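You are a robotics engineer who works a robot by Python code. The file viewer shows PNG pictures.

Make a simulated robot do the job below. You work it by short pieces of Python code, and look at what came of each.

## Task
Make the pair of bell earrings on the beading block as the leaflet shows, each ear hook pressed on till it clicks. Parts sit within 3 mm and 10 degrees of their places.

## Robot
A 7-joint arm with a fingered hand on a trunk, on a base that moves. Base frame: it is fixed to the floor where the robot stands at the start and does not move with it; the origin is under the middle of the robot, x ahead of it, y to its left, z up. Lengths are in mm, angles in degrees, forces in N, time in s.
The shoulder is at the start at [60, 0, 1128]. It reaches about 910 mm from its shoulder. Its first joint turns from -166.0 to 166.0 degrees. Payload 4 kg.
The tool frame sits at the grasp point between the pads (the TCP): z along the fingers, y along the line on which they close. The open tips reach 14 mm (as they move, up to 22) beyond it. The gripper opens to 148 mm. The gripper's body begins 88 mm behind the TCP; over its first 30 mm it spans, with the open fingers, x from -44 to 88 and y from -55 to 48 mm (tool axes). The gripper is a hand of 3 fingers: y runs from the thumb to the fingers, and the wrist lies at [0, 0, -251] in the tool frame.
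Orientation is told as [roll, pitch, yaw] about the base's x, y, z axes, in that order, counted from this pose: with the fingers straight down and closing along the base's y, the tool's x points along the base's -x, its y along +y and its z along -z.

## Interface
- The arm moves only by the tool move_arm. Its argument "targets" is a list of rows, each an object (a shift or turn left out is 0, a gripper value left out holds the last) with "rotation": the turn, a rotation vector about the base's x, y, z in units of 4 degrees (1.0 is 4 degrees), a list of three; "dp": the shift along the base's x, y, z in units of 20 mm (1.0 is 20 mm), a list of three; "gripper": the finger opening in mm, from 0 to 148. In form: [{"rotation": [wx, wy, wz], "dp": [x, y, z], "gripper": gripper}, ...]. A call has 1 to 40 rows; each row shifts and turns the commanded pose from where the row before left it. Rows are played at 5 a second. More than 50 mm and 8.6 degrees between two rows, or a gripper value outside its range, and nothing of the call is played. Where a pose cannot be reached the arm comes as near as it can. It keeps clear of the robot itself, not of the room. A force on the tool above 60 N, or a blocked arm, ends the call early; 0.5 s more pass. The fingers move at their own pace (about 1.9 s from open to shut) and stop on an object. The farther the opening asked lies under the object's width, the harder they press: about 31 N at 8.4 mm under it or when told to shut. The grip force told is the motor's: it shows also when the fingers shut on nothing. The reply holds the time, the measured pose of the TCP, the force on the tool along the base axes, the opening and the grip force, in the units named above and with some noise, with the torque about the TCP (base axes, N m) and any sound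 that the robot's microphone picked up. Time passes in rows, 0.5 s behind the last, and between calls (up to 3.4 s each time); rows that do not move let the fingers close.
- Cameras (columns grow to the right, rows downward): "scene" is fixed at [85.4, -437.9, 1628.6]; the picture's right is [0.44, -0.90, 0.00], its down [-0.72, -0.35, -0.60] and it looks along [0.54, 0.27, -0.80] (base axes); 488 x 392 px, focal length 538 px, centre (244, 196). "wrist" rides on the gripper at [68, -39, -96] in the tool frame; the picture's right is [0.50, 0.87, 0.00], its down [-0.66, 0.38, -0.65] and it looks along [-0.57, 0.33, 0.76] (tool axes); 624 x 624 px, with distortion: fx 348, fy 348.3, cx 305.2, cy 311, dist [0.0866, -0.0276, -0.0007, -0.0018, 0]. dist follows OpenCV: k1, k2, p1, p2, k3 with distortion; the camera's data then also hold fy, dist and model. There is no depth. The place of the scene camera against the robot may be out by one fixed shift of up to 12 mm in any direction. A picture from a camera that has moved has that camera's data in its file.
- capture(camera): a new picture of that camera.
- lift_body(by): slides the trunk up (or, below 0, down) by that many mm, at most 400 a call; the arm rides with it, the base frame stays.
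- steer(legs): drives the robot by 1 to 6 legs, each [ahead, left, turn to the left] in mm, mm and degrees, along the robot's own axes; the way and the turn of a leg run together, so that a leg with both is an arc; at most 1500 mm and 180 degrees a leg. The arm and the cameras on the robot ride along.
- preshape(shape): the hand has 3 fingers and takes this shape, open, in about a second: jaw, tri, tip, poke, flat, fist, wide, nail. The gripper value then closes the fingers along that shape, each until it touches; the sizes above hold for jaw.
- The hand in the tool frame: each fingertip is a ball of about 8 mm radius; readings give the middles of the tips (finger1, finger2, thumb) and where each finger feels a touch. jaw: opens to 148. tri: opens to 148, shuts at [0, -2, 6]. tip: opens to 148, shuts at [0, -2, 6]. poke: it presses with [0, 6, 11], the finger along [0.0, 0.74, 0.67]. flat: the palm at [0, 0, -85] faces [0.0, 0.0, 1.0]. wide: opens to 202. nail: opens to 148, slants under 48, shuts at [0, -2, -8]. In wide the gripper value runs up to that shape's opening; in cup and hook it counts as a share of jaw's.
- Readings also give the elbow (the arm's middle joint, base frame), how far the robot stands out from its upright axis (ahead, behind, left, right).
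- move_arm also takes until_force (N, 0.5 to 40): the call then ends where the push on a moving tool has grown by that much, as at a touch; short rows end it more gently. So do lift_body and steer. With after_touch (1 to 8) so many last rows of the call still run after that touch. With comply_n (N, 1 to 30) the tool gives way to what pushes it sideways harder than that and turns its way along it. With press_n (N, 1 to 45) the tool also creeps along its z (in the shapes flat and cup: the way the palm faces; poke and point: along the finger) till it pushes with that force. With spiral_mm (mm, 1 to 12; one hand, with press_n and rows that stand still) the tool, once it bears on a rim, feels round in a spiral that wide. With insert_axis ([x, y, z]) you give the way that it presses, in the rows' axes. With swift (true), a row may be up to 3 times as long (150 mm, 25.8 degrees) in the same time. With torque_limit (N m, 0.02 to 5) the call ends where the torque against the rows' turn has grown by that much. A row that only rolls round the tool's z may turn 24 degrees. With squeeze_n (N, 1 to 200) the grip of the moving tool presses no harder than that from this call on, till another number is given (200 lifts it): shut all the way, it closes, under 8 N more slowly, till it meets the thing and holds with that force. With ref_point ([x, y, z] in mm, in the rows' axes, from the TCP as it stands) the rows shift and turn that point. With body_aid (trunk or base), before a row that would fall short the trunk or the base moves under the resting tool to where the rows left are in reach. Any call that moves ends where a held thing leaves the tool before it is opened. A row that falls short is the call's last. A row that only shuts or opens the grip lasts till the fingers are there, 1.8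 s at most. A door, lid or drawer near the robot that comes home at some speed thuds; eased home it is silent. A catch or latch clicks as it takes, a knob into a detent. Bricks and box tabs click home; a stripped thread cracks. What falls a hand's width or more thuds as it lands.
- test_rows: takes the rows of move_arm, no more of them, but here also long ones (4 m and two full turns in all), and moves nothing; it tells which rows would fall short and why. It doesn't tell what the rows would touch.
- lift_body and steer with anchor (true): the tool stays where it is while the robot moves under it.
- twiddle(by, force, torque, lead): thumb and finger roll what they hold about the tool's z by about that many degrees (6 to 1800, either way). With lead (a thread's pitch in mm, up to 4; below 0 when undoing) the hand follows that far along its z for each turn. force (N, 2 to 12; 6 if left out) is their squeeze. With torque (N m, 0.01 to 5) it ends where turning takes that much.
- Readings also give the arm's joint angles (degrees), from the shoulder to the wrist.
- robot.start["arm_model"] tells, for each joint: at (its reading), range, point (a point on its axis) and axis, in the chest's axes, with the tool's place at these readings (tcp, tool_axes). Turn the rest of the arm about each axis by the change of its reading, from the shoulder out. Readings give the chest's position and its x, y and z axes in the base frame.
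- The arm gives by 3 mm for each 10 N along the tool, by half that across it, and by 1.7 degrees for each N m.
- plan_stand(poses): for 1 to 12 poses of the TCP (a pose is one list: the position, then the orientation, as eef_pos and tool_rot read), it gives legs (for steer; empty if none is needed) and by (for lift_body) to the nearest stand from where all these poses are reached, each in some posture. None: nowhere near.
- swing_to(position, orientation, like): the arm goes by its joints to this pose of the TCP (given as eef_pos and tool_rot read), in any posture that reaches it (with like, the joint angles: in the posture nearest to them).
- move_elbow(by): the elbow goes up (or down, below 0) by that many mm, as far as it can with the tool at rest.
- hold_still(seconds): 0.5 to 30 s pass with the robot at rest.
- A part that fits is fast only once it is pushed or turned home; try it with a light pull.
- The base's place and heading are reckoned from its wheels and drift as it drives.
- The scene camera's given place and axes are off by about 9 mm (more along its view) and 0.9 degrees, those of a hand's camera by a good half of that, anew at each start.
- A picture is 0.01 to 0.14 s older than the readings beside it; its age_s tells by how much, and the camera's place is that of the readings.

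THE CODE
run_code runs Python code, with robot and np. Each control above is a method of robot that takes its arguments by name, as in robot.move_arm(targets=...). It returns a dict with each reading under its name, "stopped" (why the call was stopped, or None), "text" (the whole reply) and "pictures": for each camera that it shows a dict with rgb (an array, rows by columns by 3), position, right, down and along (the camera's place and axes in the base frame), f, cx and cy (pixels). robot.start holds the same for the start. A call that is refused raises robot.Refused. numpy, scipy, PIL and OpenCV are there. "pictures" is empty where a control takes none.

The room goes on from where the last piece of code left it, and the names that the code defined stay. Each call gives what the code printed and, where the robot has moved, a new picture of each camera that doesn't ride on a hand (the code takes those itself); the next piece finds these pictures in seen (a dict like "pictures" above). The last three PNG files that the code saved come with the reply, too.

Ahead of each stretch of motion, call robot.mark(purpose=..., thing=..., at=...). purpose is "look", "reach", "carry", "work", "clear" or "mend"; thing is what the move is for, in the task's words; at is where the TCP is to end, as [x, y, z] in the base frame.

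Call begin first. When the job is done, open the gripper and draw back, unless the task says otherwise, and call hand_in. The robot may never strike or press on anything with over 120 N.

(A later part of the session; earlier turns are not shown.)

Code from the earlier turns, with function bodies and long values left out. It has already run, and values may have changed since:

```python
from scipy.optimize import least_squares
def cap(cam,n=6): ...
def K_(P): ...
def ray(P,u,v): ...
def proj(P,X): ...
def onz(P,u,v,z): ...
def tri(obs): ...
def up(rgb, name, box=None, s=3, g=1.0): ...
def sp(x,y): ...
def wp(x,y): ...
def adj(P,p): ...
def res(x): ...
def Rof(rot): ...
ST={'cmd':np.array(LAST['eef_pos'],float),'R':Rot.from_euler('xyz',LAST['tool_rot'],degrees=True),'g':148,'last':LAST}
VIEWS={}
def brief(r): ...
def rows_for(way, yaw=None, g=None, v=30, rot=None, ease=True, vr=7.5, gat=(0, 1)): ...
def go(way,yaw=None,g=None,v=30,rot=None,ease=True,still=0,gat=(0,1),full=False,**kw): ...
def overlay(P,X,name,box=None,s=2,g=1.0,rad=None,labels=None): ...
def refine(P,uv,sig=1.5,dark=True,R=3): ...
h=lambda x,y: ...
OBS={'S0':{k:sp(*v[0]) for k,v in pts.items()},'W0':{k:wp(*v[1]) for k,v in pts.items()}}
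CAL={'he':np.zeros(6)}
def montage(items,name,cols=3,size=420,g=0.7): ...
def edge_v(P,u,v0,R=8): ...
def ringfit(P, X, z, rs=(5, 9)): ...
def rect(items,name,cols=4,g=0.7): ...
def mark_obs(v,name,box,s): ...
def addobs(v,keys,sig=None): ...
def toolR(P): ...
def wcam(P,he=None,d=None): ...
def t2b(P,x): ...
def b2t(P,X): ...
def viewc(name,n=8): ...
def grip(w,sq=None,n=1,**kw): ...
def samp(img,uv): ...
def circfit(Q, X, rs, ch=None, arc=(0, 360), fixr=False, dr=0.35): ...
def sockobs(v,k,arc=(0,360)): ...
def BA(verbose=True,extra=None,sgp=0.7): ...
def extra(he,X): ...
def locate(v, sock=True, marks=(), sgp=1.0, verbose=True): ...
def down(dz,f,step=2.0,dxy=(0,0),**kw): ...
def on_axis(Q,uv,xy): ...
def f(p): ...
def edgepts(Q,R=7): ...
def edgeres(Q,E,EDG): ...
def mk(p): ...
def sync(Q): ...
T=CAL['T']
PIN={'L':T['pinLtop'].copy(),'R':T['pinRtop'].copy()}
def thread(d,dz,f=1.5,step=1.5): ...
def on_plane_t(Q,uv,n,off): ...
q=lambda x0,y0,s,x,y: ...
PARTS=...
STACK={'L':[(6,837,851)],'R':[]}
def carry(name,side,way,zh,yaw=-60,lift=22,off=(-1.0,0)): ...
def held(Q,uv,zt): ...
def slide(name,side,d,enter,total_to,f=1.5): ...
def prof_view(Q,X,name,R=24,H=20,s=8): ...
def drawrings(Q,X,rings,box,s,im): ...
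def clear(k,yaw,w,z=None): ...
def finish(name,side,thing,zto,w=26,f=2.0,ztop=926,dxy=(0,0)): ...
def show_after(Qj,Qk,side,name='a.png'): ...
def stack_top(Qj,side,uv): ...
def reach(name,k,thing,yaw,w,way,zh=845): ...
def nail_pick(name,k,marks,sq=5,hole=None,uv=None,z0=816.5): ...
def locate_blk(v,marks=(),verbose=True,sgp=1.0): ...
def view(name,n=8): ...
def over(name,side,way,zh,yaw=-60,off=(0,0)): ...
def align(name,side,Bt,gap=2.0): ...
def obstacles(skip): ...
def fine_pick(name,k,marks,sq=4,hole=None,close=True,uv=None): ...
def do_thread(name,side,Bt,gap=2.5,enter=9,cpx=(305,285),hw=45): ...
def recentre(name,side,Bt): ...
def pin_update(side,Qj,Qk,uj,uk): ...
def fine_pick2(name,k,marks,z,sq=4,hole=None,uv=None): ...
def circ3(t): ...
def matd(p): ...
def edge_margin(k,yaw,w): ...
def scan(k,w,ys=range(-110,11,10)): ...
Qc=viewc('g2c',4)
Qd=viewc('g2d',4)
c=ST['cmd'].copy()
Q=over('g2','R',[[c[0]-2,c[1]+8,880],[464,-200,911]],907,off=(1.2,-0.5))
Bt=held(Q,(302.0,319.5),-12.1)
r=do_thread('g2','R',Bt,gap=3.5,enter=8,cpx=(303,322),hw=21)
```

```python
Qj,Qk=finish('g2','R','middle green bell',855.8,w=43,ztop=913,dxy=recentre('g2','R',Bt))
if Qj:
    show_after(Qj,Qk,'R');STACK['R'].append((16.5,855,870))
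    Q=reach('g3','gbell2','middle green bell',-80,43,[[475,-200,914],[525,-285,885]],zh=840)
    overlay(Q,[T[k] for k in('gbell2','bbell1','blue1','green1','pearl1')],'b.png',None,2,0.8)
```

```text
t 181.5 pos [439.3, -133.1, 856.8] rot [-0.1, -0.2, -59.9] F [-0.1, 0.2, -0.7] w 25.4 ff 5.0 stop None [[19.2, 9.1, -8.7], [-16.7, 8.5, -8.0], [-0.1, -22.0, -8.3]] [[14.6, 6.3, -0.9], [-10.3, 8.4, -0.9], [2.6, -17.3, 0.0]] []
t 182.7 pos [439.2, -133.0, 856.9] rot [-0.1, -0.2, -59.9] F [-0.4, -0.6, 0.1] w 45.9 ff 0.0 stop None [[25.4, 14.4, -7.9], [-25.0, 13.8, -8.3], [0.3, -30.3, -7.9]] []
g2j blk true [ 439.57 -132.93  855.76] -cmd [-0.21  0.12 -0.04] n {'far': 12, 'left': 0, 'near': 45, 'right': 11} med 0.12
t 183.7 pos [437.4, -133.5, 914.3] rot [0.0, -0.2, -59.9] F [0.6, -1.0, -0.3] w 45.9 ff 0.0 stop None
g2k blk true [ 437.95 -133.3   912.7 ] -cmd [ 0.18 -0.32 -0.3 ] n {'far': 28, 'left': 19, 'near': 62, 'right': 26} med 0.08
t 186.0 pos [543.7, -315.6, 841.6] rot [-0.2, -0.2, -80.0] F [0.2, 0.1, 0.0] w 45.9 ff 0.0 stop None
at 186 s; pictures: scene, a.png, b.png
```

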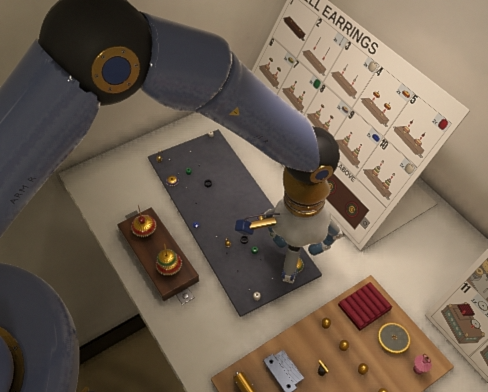

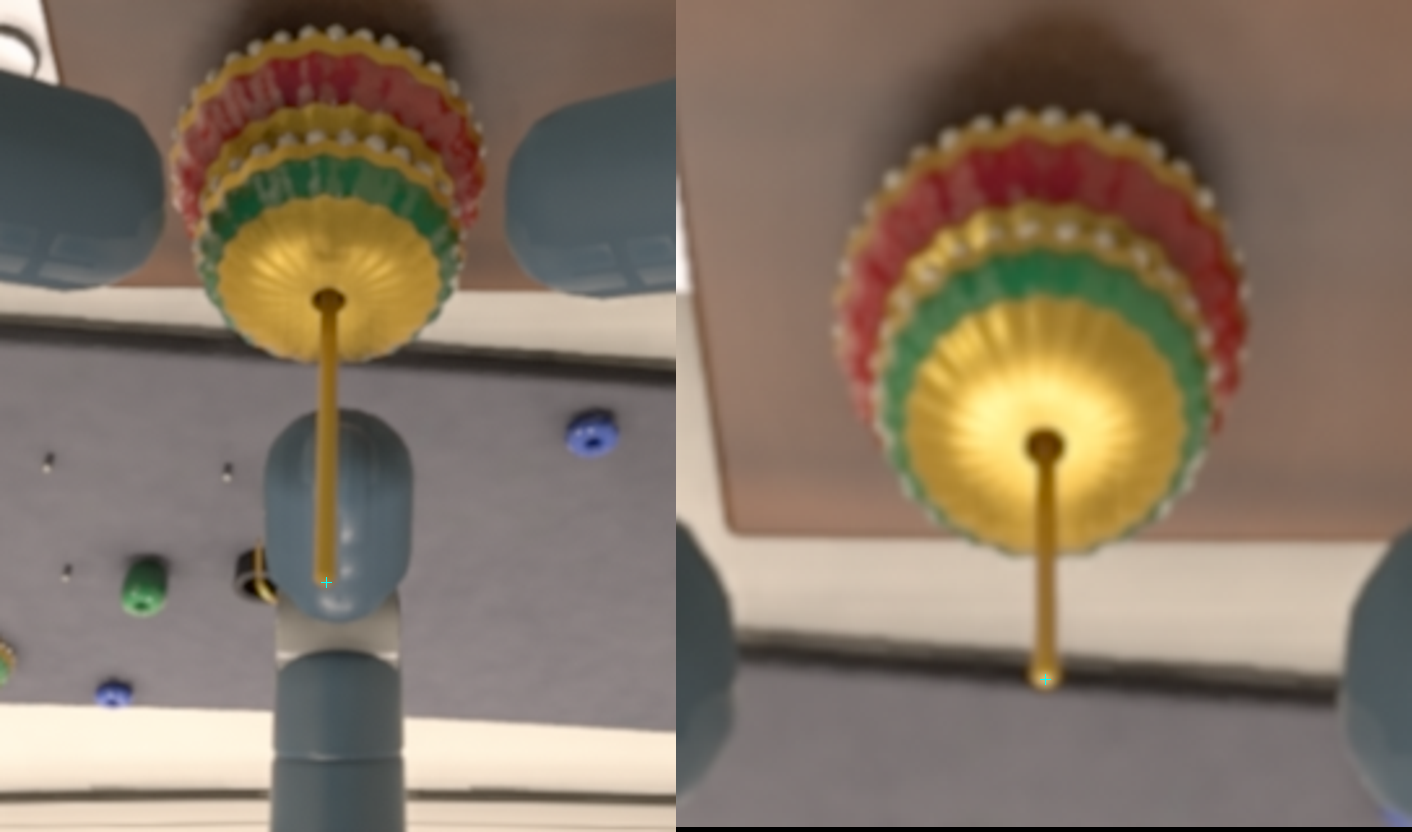

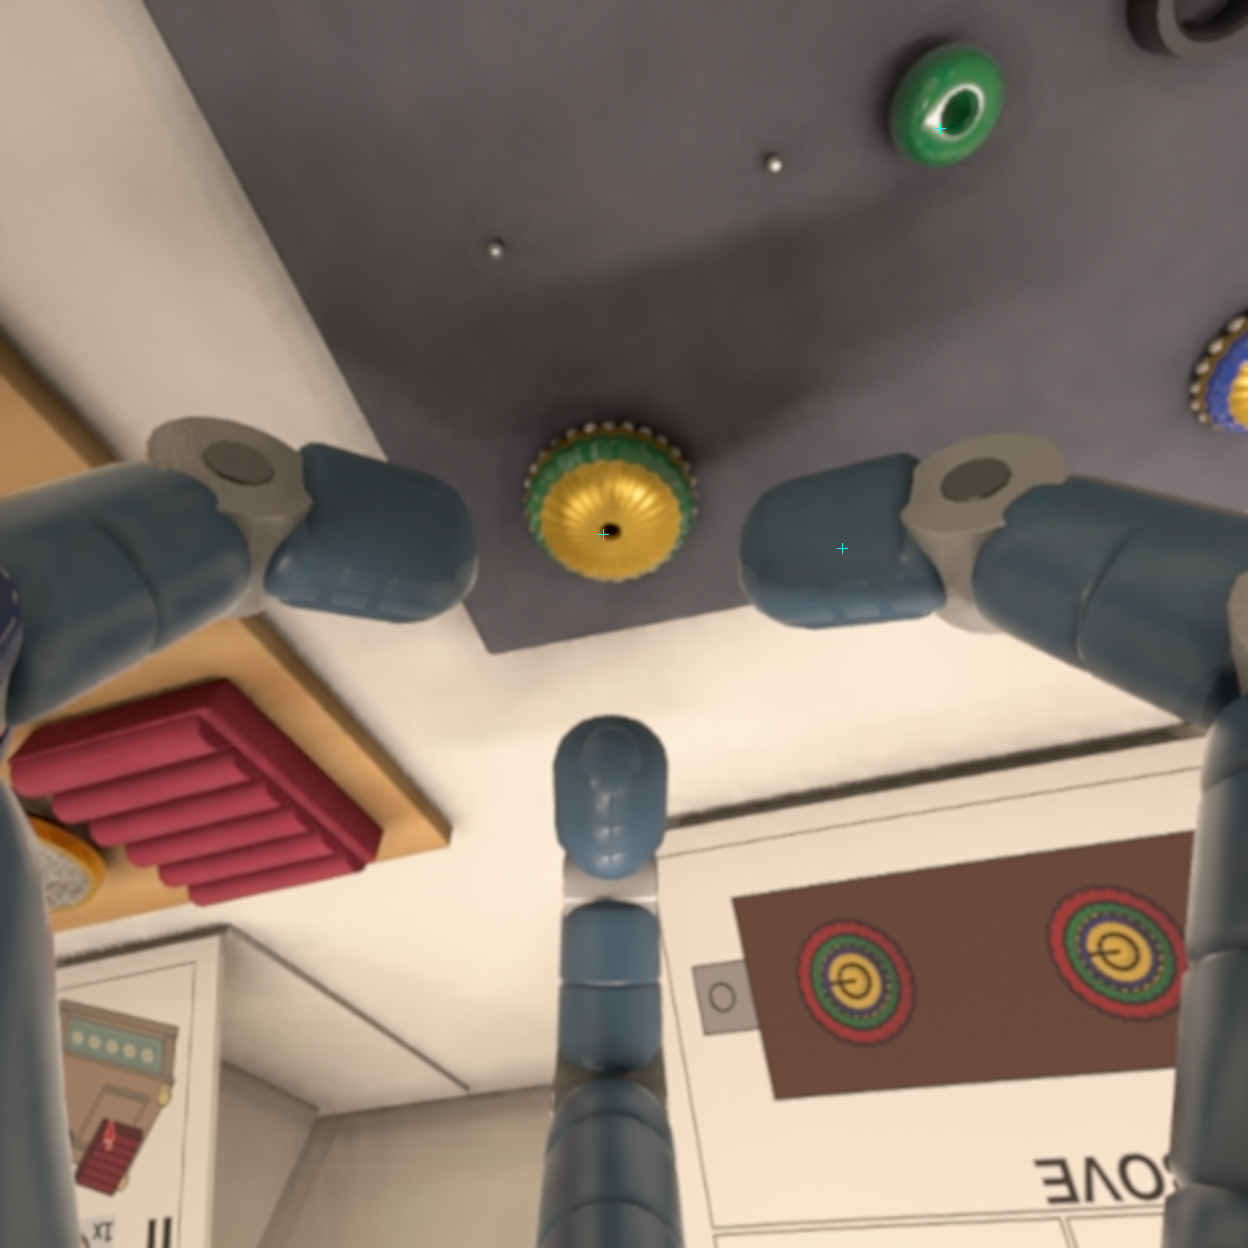

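```python
def locate(v,sgp=1.0,verbose=True):
    P=VIEWS[v];O=OBS[v];ks=[k for k in O if k in CAL['T']];X=np.array([CAL['T'][k] for k in ks]);uv=np.array([O[k] for k in ks]);pc=P.get('cmd')
    def f(d):
        Q=wcam(P,None,d);r=[((proj(Q,X)-uv)/np.array([[0.3 if 'bell' in k else 1.0] for k in ks])).ravel(),d/np.array([sgp]*3+[.06]*3)]
        if pc is not None:r.append((Q['eef']-pc)/np.array([.9,.9,.6]))
        return np.concatenate(r)
    o=least_squares(f,np.zeros(6),loss='soft_l1');Q=wcam(P,None,o.x);CAL['C'][v]=Q
    if verbose: print(v,'d',o.x[:3],'true',Q['eef'],'true-cmd',Q['eef']-ST['cmd'],{k:round(float(e),1) for k,e in zip(ks,np.linalg.norm(proj(Q,X)-uv,axis=1))})
    return Q
Q=wcam(VIEWS['g3a']);OBS['g3a']={'gbell2':refine(Q,h(610,532),2.8),'green1':refine(Q,h(960,110),5)};Q=locate('g3a');sync(Q)
X=onz(Q,*OBS['g3a']['gbell2'],T['gbell2'][2])
r=go([[X[0],X[1],822],[X[0],X[1],809.8]],v=11,still=1);print(r['fingertips'],r.get('touch'))
view('g3b');addobs('g3b',['gbell2','green1','blue1']);Qb=locate('g3b');print(b2t(Qb,X))
montage([(VIEWS['g2b'],(305,300),75),(Qb,(305,300),75)],'a.png',cols=2,size=750)
```

```text
g3a d [-0.14 -1.91 -0.68] true [ 543.56 -317.51  840.92] true-cmd [ 0.13 -0.48  0.92] {'gbell2': 0.1, 'green1': 0.0}
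t 187.2 pos [541.9, -315.8, 808.7] rot [-0.1, -0.2, -80.0] F [-0.4, -0.1, -0.5] w 45.9 ff 0.1 stop None
[[25.4, 14.4, -7.9], [-25.2, 15.0, -7.9], [0.3, -30.3, -7.9]] None
g3b d [ 0.23 -0.78  1.45] true [ 542.13 -316.58  810.15] true-cmd [-1.29  0.42  0.35] {'gbell2': 0.2, 'green1': 0.8, 'blue1': 2.2}
[ -0.69   1.17 -12.39]
at 187 s; pictures: scene, a.png
```

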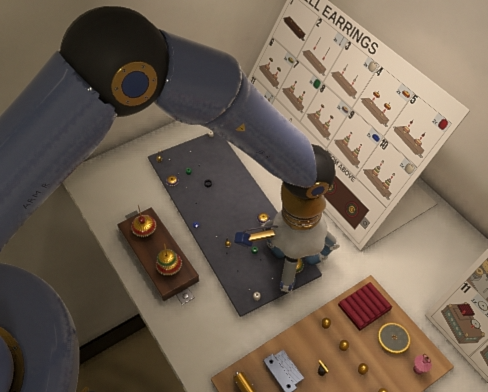

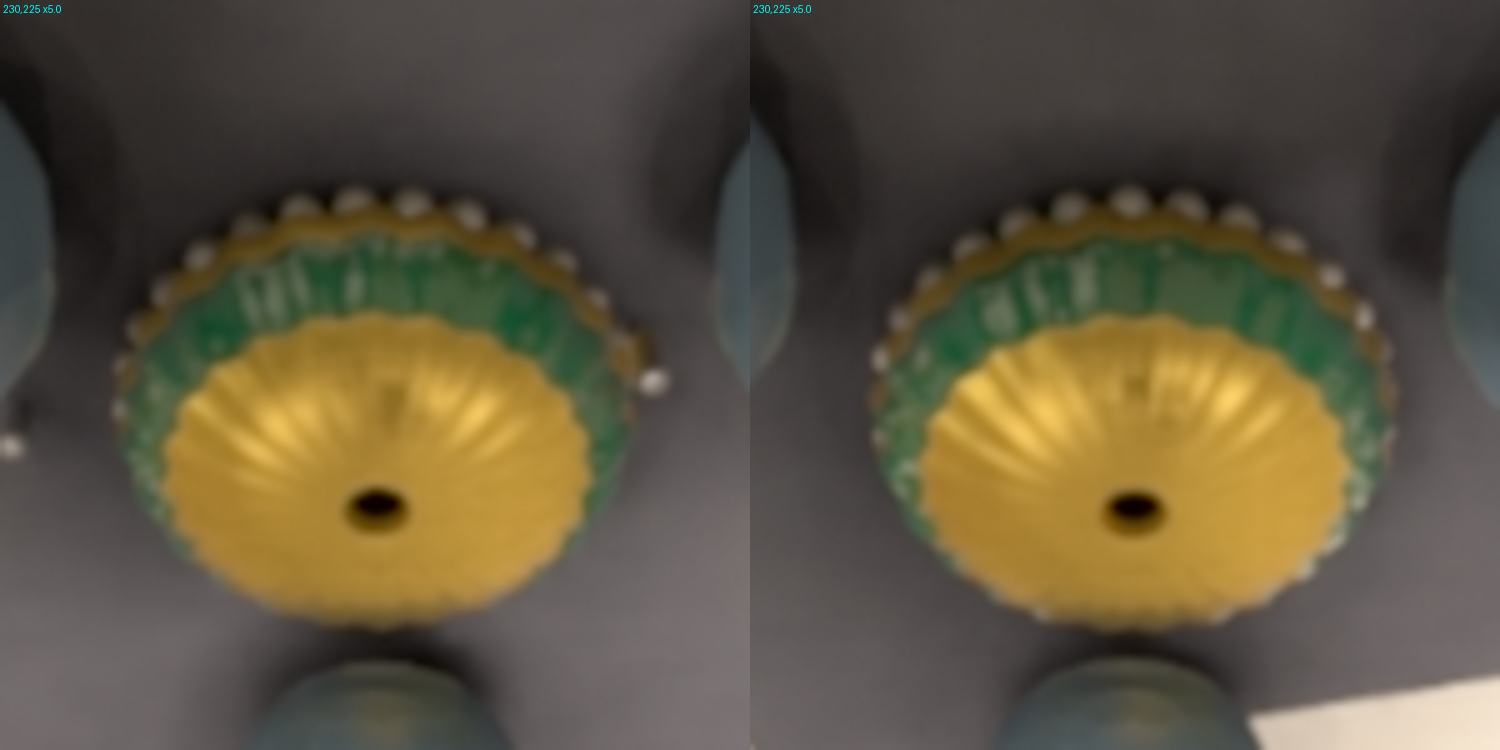

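```python
sync(Qb)
r=grip(0,5,3);view('g3c',4)
robot.mark(purpose='carry',thing='middle green bell',at=[483,-54.9,856]);c=ST['cmd'].copy()
r=go(c+[0,0,22],v=10);print(r['fingertips'],r.get('touch'))
if r.get('touch') and not r['stopped']:
    PARTS.pop('gbell2')
    Q=over('g3','L',[[c[0],c[1]+15,875],[535,-200,908],[505,-100,912]],907,off=(1.2,-0.3))
    montage([(VIEWS['g3c'],(305,300),75),(Q,(305,300),75),(Q,(304,321),15)],'a.png',cols=3,size=600)
```

```text
t 189.0 pos [542.0, -315.7, 809.0] rot [-0.1, -0.2, -80.0] F [0.7, 1.0, 1.1] w 25.7 ff 5.3 stop None [[17.4, 9.8, -7.8], [-18.0, 9.0, -8.4], [-0.1, -22.3, -8.3]] ['touch: [[12.8, 7.8, -1.1], [-13.2, 7.1, -1.7], [-2.1, -17.3, -0.7]]']
t 189.9 pos [544.0, -317.0, 830.5] rot [0.0, -0.3, -80.0] F [0.3, 0.4, -0.8] w 25.7 ff 4.9 stop None
[[17.4, 9.8, -7.8], [-17.2, 9.4, -7.7], [-0.1, -22.3, -8.3]] [[13.2, 7.7, -1.3], [-12.8, 7.2, -1.1], [-1.4, -17.8, -0.6]]
t 193.0 pos [483.4, -56.6, 906.2] rot [0.1, 0.1, -60.2] F [-0.5, 0.3, 0.3] w 25.7 ff 5.0 stop None
[[17.4, 9.8, -7.8], [-17.2, 9.4, -7.7], [-0.1, -22.3, -8.3]] [[13.8, 8.5, -1.1], [-12.7, 6.9, 0.4], [-2.5, -17.5, -0.8]]
g3f blk true [484.7  -55.26 905.92] -cmd [ 0.49 -0.1  -1.08] n {'far': 24, 'left': 25, 'near': 64, 'right': 6} med 0.10
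pin in tool [ 1.19 -1.27  4.21] [[302.79 285.87]]
at 193 s; pictures: scene, a.png
```

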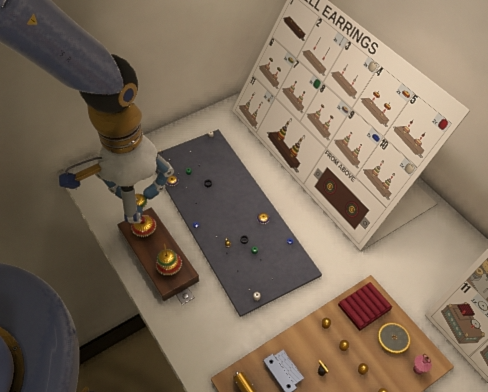

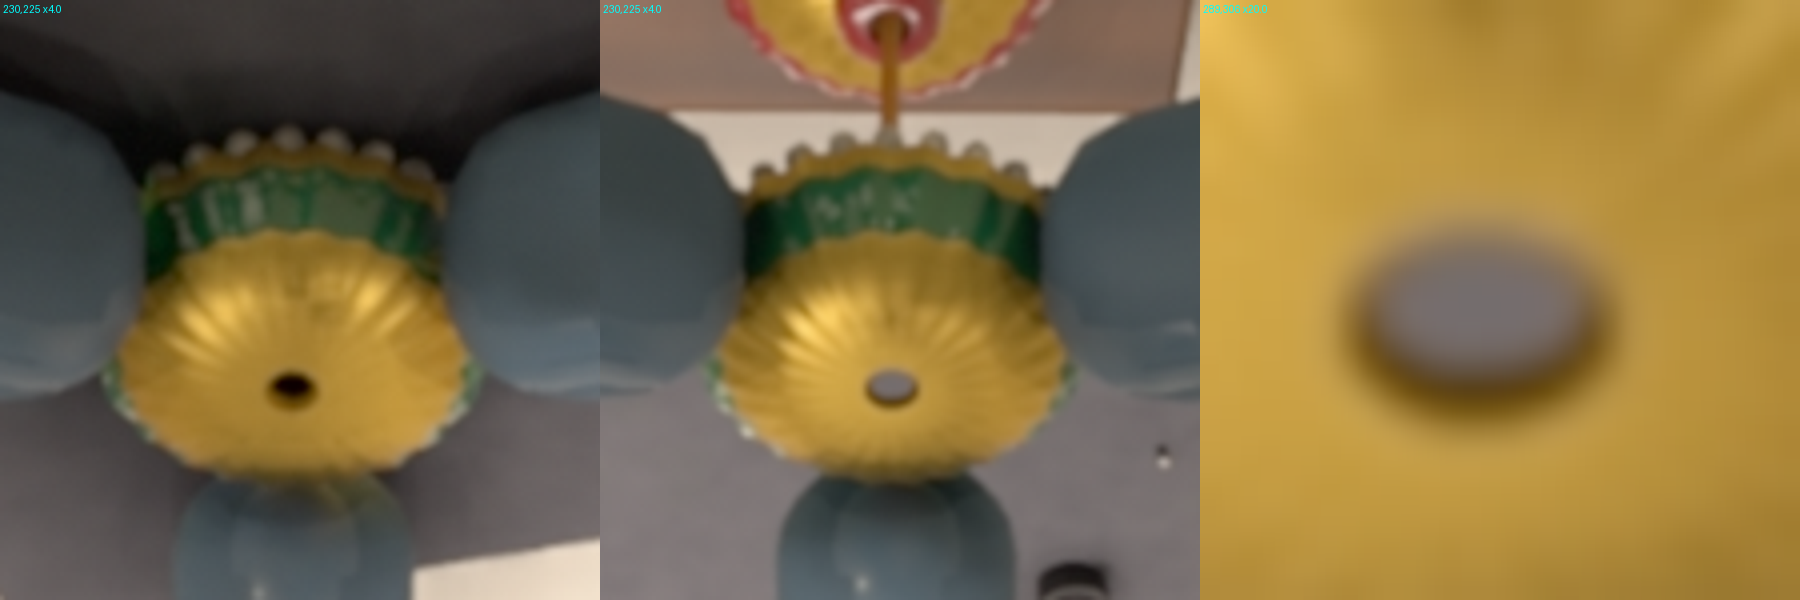

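```python
Bt=held(Q,(302.4,321.6),-12.3);print(Bt)
r=do_thread('g3','L',Bt,gap=3.5,enter=8,cpx=(303,322),hw=21)
```

```text
[  0.45  -0.97 -12.3 ]
shift [ -0.64   0.52 -13.01]
t 193.8 pos [485.1, -55.0, 893.2] rot [0.1, 0.2, -60.3] F [0.4, -0.5, -0.5] w 25.7 ff 4.7 stop None
g3fx blk true [484.39 -54.36 893.  ] -cmd [0.33 0.38 0.08] n {'far': 0, 'left': 21, 'near': 61, 'right': 0} med 0.16
rest [-0.35 -0.36 -3.59] [[17.4, 9.8, -7.8], [-17.2, 9.4, -7.7], [-0.1, -22.3, -8.3]]
t 195.4 pos [484.4, -53.2, 886.3] rot [0.1, 0.2, -60.3] F [-0.3, -0.1, 0.5] w 25.7 ff 4.8 stop None [[17.4, 9.8, -7.8], [-17.2, 9.4, -7.7], [-0.1, -22.3, -8.3]] [[13.5, 7.4, -1.5], [-13.0, 6.5, 0.3], [-1.9, -17.8, -0.9]] []
g3h blk true [484.45 -54.2  885.34] -cmd [0.35 0.47 0.34] n {'far': 0, 'left': 18, 'near': 54, 'right': 0} med 0.25
pin in tool [  0.19  -1.59 -16.37]
[[300.06 331.02]]
at 195 s; pictures: scene, a.png
```

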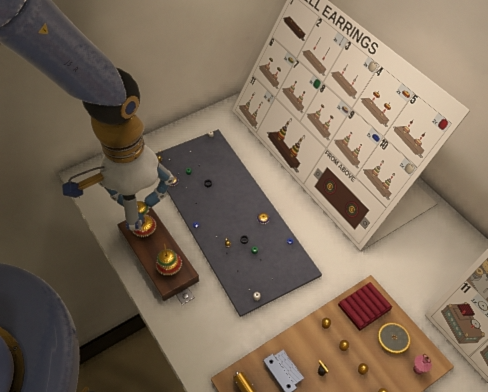

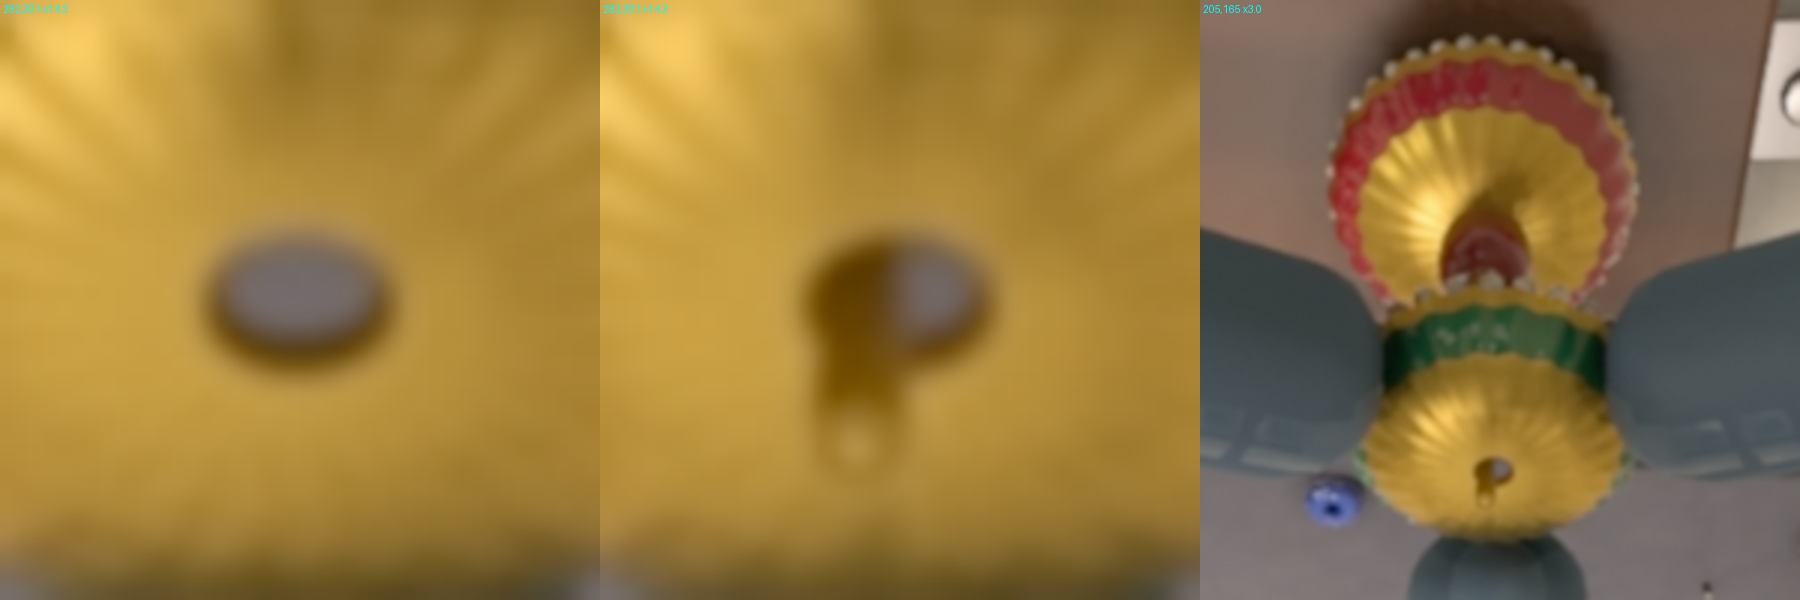

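```python
Qj,Qk=finish('g3','L','middle green bell',855.6,w=43,ztop=913,dxy=recentre('g3','L',Bt))
if Qj:
    show_after(Qj,Qk,'L');STACK['L'].append((16.5,855,870))
scan('green1',21);scan('green2',21);scan('bbell1',33);scan('bbell2',33);scan('blue1',21);scan('blue2',21)
```

```text
t 197.2 pos [484.4, -55.2, 855.0] rot [0.0, 0.2, -60.3] F [-1.1, 0.6, 0.7] w 25.7 ff 5.1 stop None [[17.4, 9.8, -7.8], [-17.2, 9.4, -7.7], [-0.1, -22.3, -8.3]] [[13.1, 8.0, -1.4], [-13.9, 5.7, 0.4], [-2.1, -17.1, -1.1]] []
t 198.4 pos [484.3, -55.0, 855.3] rot [0.1, 0.2, -60.3] F [-0.3, 0.1, -0.2] w 45.9 ff 0.0 stop None [[24.8, 13.8, -8.4], [-26.4, 15.0, -8.6], [0.2, -30.3, -8.1]] []
g3j blk true [484.87 -55.1  855.14] -cmd [ 0.7  -0.52 -0.46] n {'far': 19, 'left': 11, 'near': 37, 'right': 0} med 0.10
t 199.5 pos [483.1, -55.5, 914.5] rot [0.2, 0.2, -60.3] F [-0.4, 0.0, -0.1] w 41.9 ff 0.0 stop None
g3k blk true [482.15 -55.33 913.14] -cmd [-0.85 -0.47  0.14] n {'far': 20, 'left': 24, 'near': 67, 'right': 11} med 0.18
nail green1 21 [(-110, -3.4, 'hold1', 60.3), (-100, -5.5, 'hold1', 61.4), (-90, -5.5, 'hold1', 63.1), (-80, -5.5, 'hold1', 62.0), (-70, -5.4, 'hold1', 61.5), (-60, -4.6, 'hook1', 61.5), (-50, -8.8, 'hook1w', 62.1), (-40, -7.8, 'hook1w', 63.0), (-30, -2.8, 'hook1w', 61.4), (-20, 5.2, 'hook1w', 60.3), (-10, 5.1, 'hold1', 59.7), (0, 0.9, 'hold1', 59.8), (10, -3.4, 'hold1', 60.3)]
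nail green2 21 [(-110, -5.7, 'bbell2', 35.0), (-100, -3.8, 'bbell2', 36.1), (-90, 0.3, 'bbell2', 37.7), (-80, 5.0, 'bbell2', 39.8), (-70, 4.0, 'hook2w', 42.3), (-60, 5.1, 'hook2w', 42.2), (-50, 9.2, 'bbell2', 39.7), (-40, 5.0, 'bbell2', 37.6), (-30, 0.3, 'bbell2', 36.0), (-20, -3.8, 'bbell2', 34.9), (-10, -5.7, 'bbell2', 34.4), (0, -7.2, 'bbell2', 34.4), (10, -5.7, 'bbell2', 35.0)]
nail bbell1 33 [(-110, 1.8, 'hold1', 14.4), (-100, 0.4, 'hold1', 11.7), (-90, 2.1, 'hold1', 9.5), (-80, 7.1, 'hold1', 8.1), (-70, 11.6, 'green1', 7.4), (-60, 15.5, 'green1', 7.4), (-50, 21.8, 'green1', 8.2), (-40, 15.4, 'blue1', 9.7), (-30, 10.9, 'blue1', 11.8), (-20, 9.3, 'blue1', 14.6), (-10, 11.2, 'blue1', 17.9), (0, 6.5, 'hold1', 17.6), (10, 1.8, 'hold1', 14.4)]
nail bbell2 33 [(-110, -1.7, 'hook2w', -7.8), (-100, -3.9, 'hook2w', -6.3), (-90, -2.2, 'hook2', -4.2), (-80, -3.1, 'green2', -1.4), (-70, -8.4, 'green2', 1.8), (-60, -8.5, 'green2', 1.7), (-50, -8.4, 'green2', -1.6), (-40, -3.1, 'green2', -4.3), (-30, 3.0, 'green2', -6.4), (-20, 9.0, 'green2', -7.9), (-10, 14.0, 'green2', -8.6), (0, 6.3, 'hook2w', -8.6), (10, -1.7, 'hook2w', -7.8)]
nail blue1 21 [(-110, 19.1, 'green1', 1.2), (-100, 15.0, 'bbell1', -0.9), (-90, 11.5, 'bbell1', -2.5), (-80, 10.3, 'bbell1', -3.6), (-70, 11.7, 'bbell1', -4.1), (-60, 15.5, 'bbell1', -4.1), (-50, 20.4, 'bbell1', -3.5), (-40, 18.6, 'green1', -2.4), (-30, 13.8, 'green1', -0.8), (-20, 11.1, 'green1', 1.3), (-10, 11.3, 'green1', 3.8), (0, 14.2, 'green1', 3.6), (10, 19.1, 'green1', 1.2)]
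nail blue2 21 [(-110, -0.4, 'block', -6.3), (-100, 1.4, 'block', -5.2), (-90, 4.4, 'block', -3.5), (-80, 8.4, 'block', -1.5), (-70, 13.3, 'block', 1.0), (-60, 18.8, 'block', 0.9), (-50, 13.1, 'block', -1.6), (-40, 8.2, 'block', -3.6), (-30, 4.2, 'block', -5.2), (-20, 1.3, 'block', -6.3), (-10, -0.4, 'block', -6.9), (0, -1.0, 'block', -6.9), (10, -0.4, 'block', -6.3)]
at 199 s; pictures: scene, a.png
```

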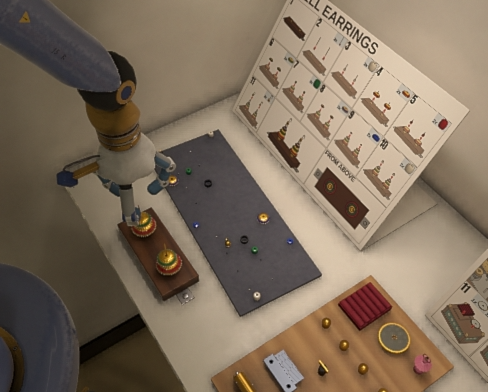

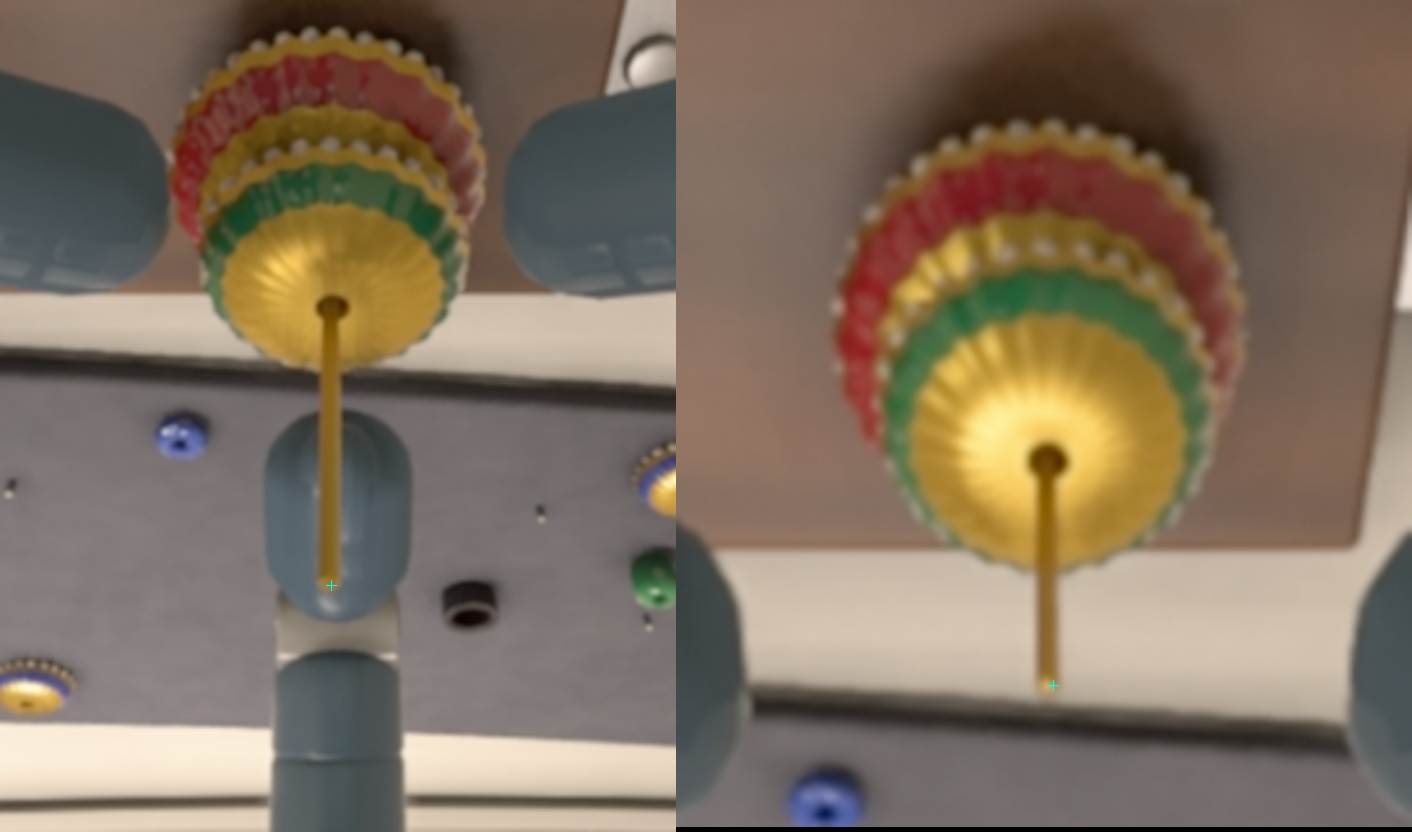

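```python
PIN['L']=pin_update('L',Qj,Qk,(329,584),(1048,685))
Q=reach('n1','green2','green bead',-52,22,[[540,-54,913],[620,-53,885]],zh=842);print(ST['last']['fingertips'])
overlay(Q,[T[k] for k in('green2','bbell2','bbell1','pearl4')],'a.png',None,2,0.8)
```

```text
L [-0.36 -0.05  0.  ] [-0.2  -0.34  0.  ]
t 201.7 pos [640.0, -53.6, 841.6] rot [0.0, -0.1, -51.8] F [-0.1, -0.2, 0.4] w 21.7 ff 0.1 stop None
[[15.5, 9.1, -7.9], [-16.1, 8.5, -7.8], [0.5, -19.1, -7.9]]
at 202 s; pictures: scene, a.png
```

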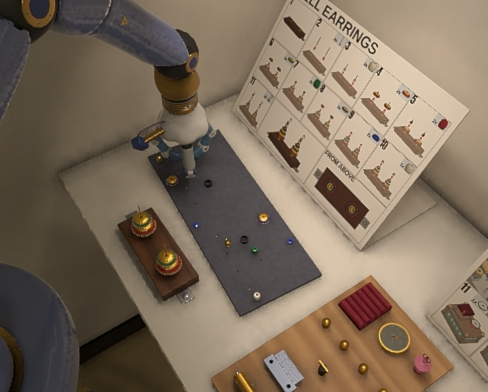

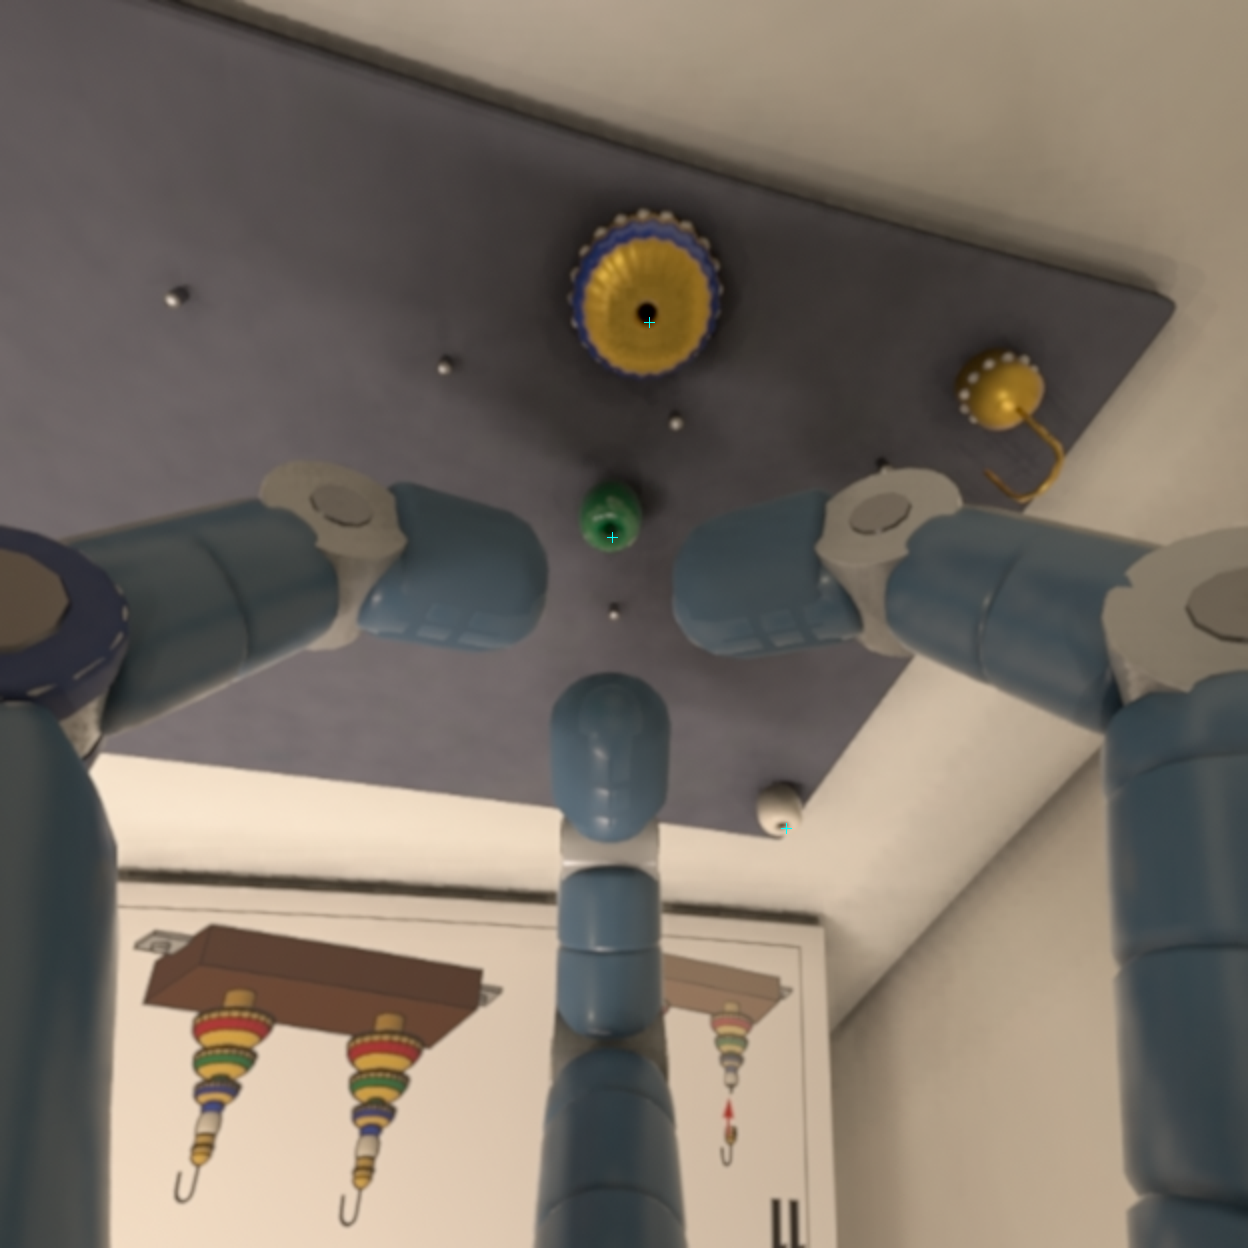

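```python
def touch_pick(name,k,marks,sq=4,z0=812.5,up_=0.0,uv=None,mid=828):
    addobs(name+'a',marks+[k])
    if uv is not None: OBS[name+'a'][k]=uv
    Q=locate(name+'a');sync(Q)
    X=onz(Q,*OBS[name+'a'][k],T[k][2]);print('part at',X,'moved',X-T[k])
    if np.linalg.norm((X-T[k])[:2])>2: print('CHECK');return None
    r=go([[X[0],X[1],mid],[X[0],X[1],z0]],v=13)
    r=down(7,1.5,1.4)
    view(name+'b');VIEWS[name+'b'].pop('cmd');addobs(name+'b',marks+[k]);Q=locate(name+'b');sync(Q);print('in tool',b2t(Q,X))
    r=grip(0,sq,3);view(name+'c',4)
    return Q
Qb=touch_pick('n1','green2',['bbell2','pearl4'],uv=refine(Q,h(610,530),2.4))
robot.mark(purpose='carry',thing='green bead',at=[482.7,-55,868])
r=go(ST['cmd']+[0,0,20],v=10);print(r['fingertips'],r.get('touch'))
Qd=viewc('n1d',4)
montage([(Qb,(305,315),40),(VIEWS['n1c'],(305,315),40),(Qd,(305,315),40)],'a.png',cols=3,size=600)
```

```text
n1a d [1.25 0.03 0.4 ] true [641.25 -53.57 842.  ] true-cmd [-0.17 -0.1   0.  ] {'bbell2': 0.1, 'pearl4': 1.5, 'green2': 1.8}
part at [640.66 -53.45 822.78] moved [-0.76  0.02  0.  ]
t 202.7 pos [641.0, -53.0, 812.7] rot [0.0, -0.1, -51.8] F [0.7, 0.1, 0.2] w 21.7 ff 0.2 stop None
t 204.1 pos [641.9, -51.4, 809.3] rot [0.1, -0.1, -51.8] F [0.4, 0.6, 1.3] w 21.7 ff 0.0 stop stopped in row 5: the force on the tool changed by as mu
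['fingertips: [[15.5, 9.1, -7.9], [-16.1, 8.5, -7.8], [0.5, -19.1, -7.9]]', 'touch: [-, [-23.1, 14.2, -3.2], -]']
n1b d [-0.02 -1.38 -0.44] true [641.88 -52.78 808.86] true-cmd [ 1.21  0.67 -0.44] {'bbell2': 0.0, 'pearl4': 2.2, 'green2': 0.6}
in tool [  0.22  -1.36 -13.92]
t 205.4 pos [641.9, -51.4, 808.9] rot [0.0, -0.1, -51.8] F [0.1, 0.1, 0.3] w 8.4 ff 3.9 stop None [[10.5, 5.0, -8.3], [-9.8, 4.6, -9.5], [-0.2, -12.1, -9.0]] ['touch: [[5.4, 1.9, -6.8], [-5.5, 1.8, -8.1], [-0.4, -5.5, -7.7]]']
t 206.5 pos [641.0, -53.1, 829.9] rot [0.1, -0.1, -51.8] F [0.4, 0.5, -0.2] w 8.8 ff 4.0 stop None
[[10.5, 5.0, -8.3], [-9.8, 4.6, -9.5], [-0.2, -12.1, -9.0]] [[4.8, 2.2, -6.5], [-4.8, 1.8, -7.6], [-0.2, -5.7, -8.2]]
at 206 s; pictures: scene, a.png
```

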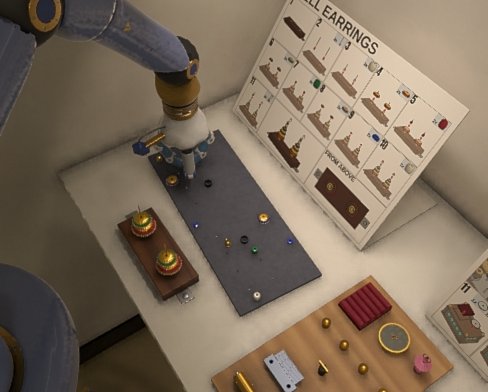

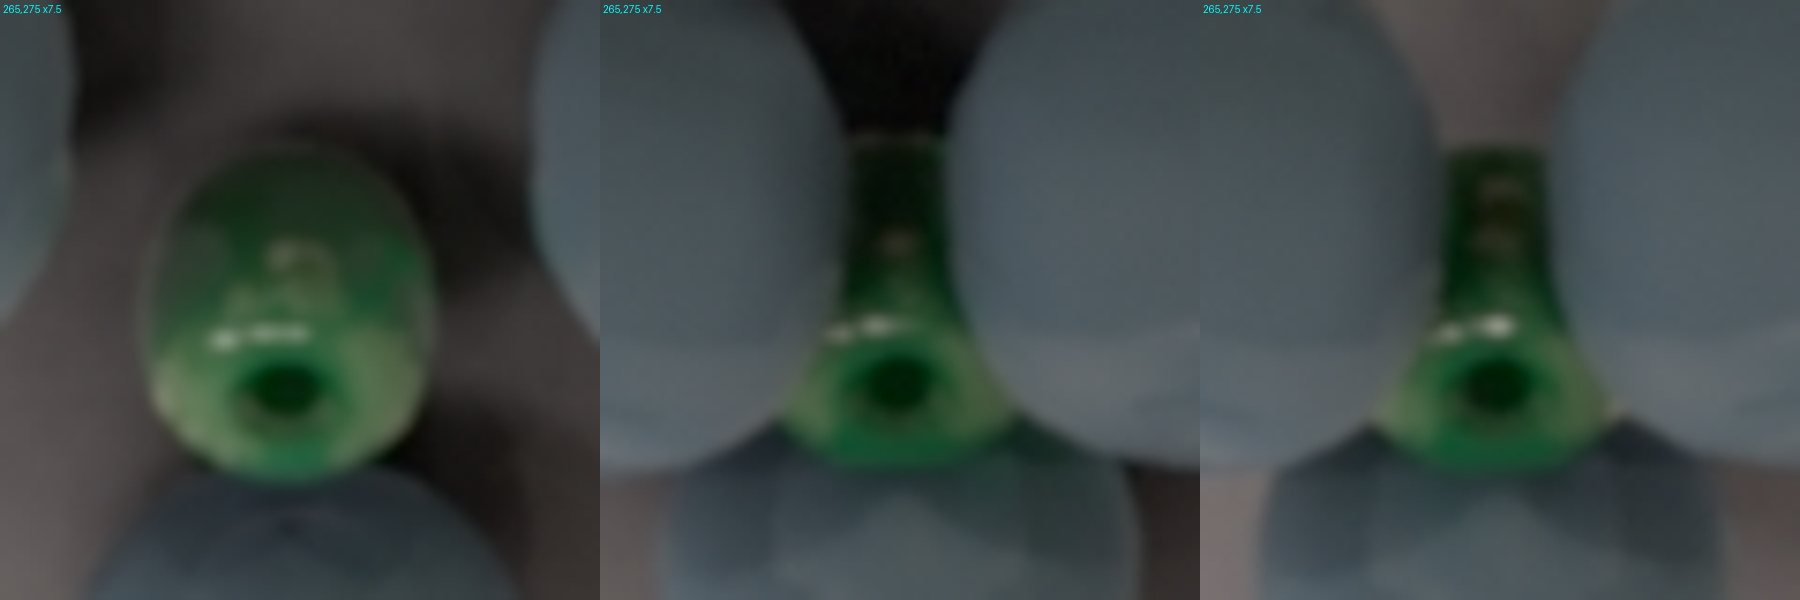

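```python
PARTS.pop('green2');c=ST['cmd'].copy()
Q=over('n1','L',[[c[0]-15,c[1],875],[560,-54,910]],908,off=(1.0,0))
montage([(Qb,(305,305),45),(Q,(305,305),45)],'a.png',cols=2,size=810)
```

```text
t 208.8 pos [482.1, -54.9, 908.5] rot [-0.2, 0.1, -59.6] F [-0.4, 0.8, 0.0] w 9.3 ff 3.9 stop None
[[9.9, 5.3, -9.3], [-9.8, 4.6, -9.5], [-0.2, -12.1, -9.0]] [[5.3, 2.7, -8.7], [-5.7, 2.7, -8.2], [0.5, -5.9, -7.9]]
n1f blk true [482.76 -54.59 907.7 ] -cmd [-0.96  0.46 -0.3 ] n {'far': 26, 'left': 25, 'near': 65, 'right': 9} med 0.16
pin in tool [-0.39 -0.25  5.98] [[303.06 287.14]]
at 209 s; pictures: scene, a.png
```

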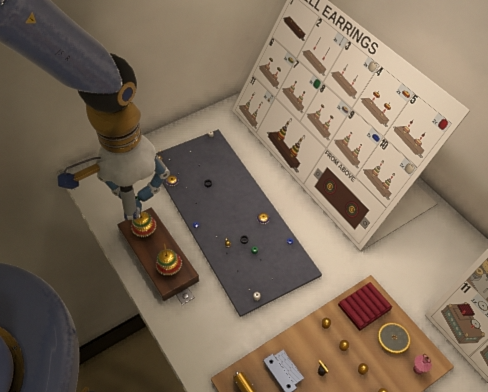

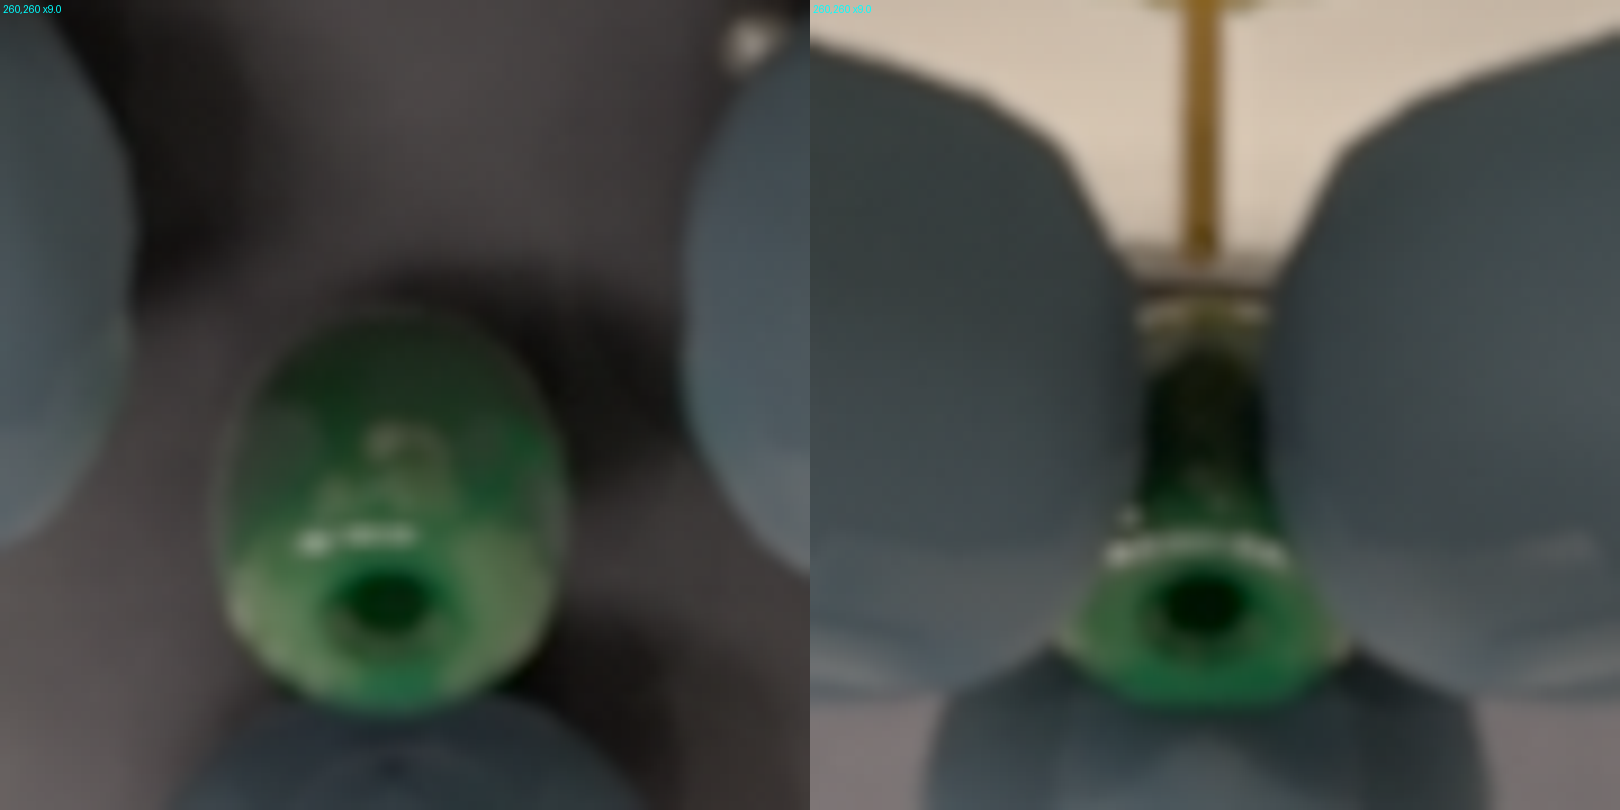

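```python
Bt=held(Q,(303.1,326.6),-13.9)+[0,0,13.3];print(Bt)
robot.mark(purpose='carry',thing='green bead',at=[float(PIN['L'][0]),float(PIN['L'][1]),868])
r=do_thread('n1','L',Bt,cpx=(305,305))
```

```text
[ 0.11 -0.53 -0.6 ]
shift [ 0.46 -0.29 -4.09]
t 209.5 pos [482.9, -55.0, 903.2] rot [-0.2, 0.1, -59.6] F [-0.5, 0.1, -0.7] w 9.1 ff 4.0 stop None
n1fx blk true [483.74 -54.66 903.57] -cmd [ 0.51  0.22 -0.04] n {'far': 20, 'left': 24, 'near': 64, 'right': 5} med 0.17
rest [-0.51 -0.22 -2.46] [[9.9, 5.3, -9.3], [-9.6, 5.4, -8.6], [-0.2, -12.1, -9.0]]
t 211.0 pos [482.7, -54.0, 896.8] rot [-0.2, 0.1, -59.6] F [0.5, -0.2, 0.1] w 9.1 ff 3.8 stop None [[9.9, 5.3, -9.3], [-9.6, 5.4, -8.6], [-0.2, -12.1, -9.0]] [[5.2, 1.6, -8.0], [-5.3, 1.2, -7.8], [-0.4, -6.1, -8.0]] []
n1h blk true [483.04 -54.78 895.76] -cmd [-0.26  0.07  1.18] n {'far': 1, 'left': 22, 'near': 62, 'right': 2} med 0.19
pin in tool [-0.07 -0.45 -5.95]
[[303.04 309.4 ]]
at 211 s; pictures: scene, a.png
```

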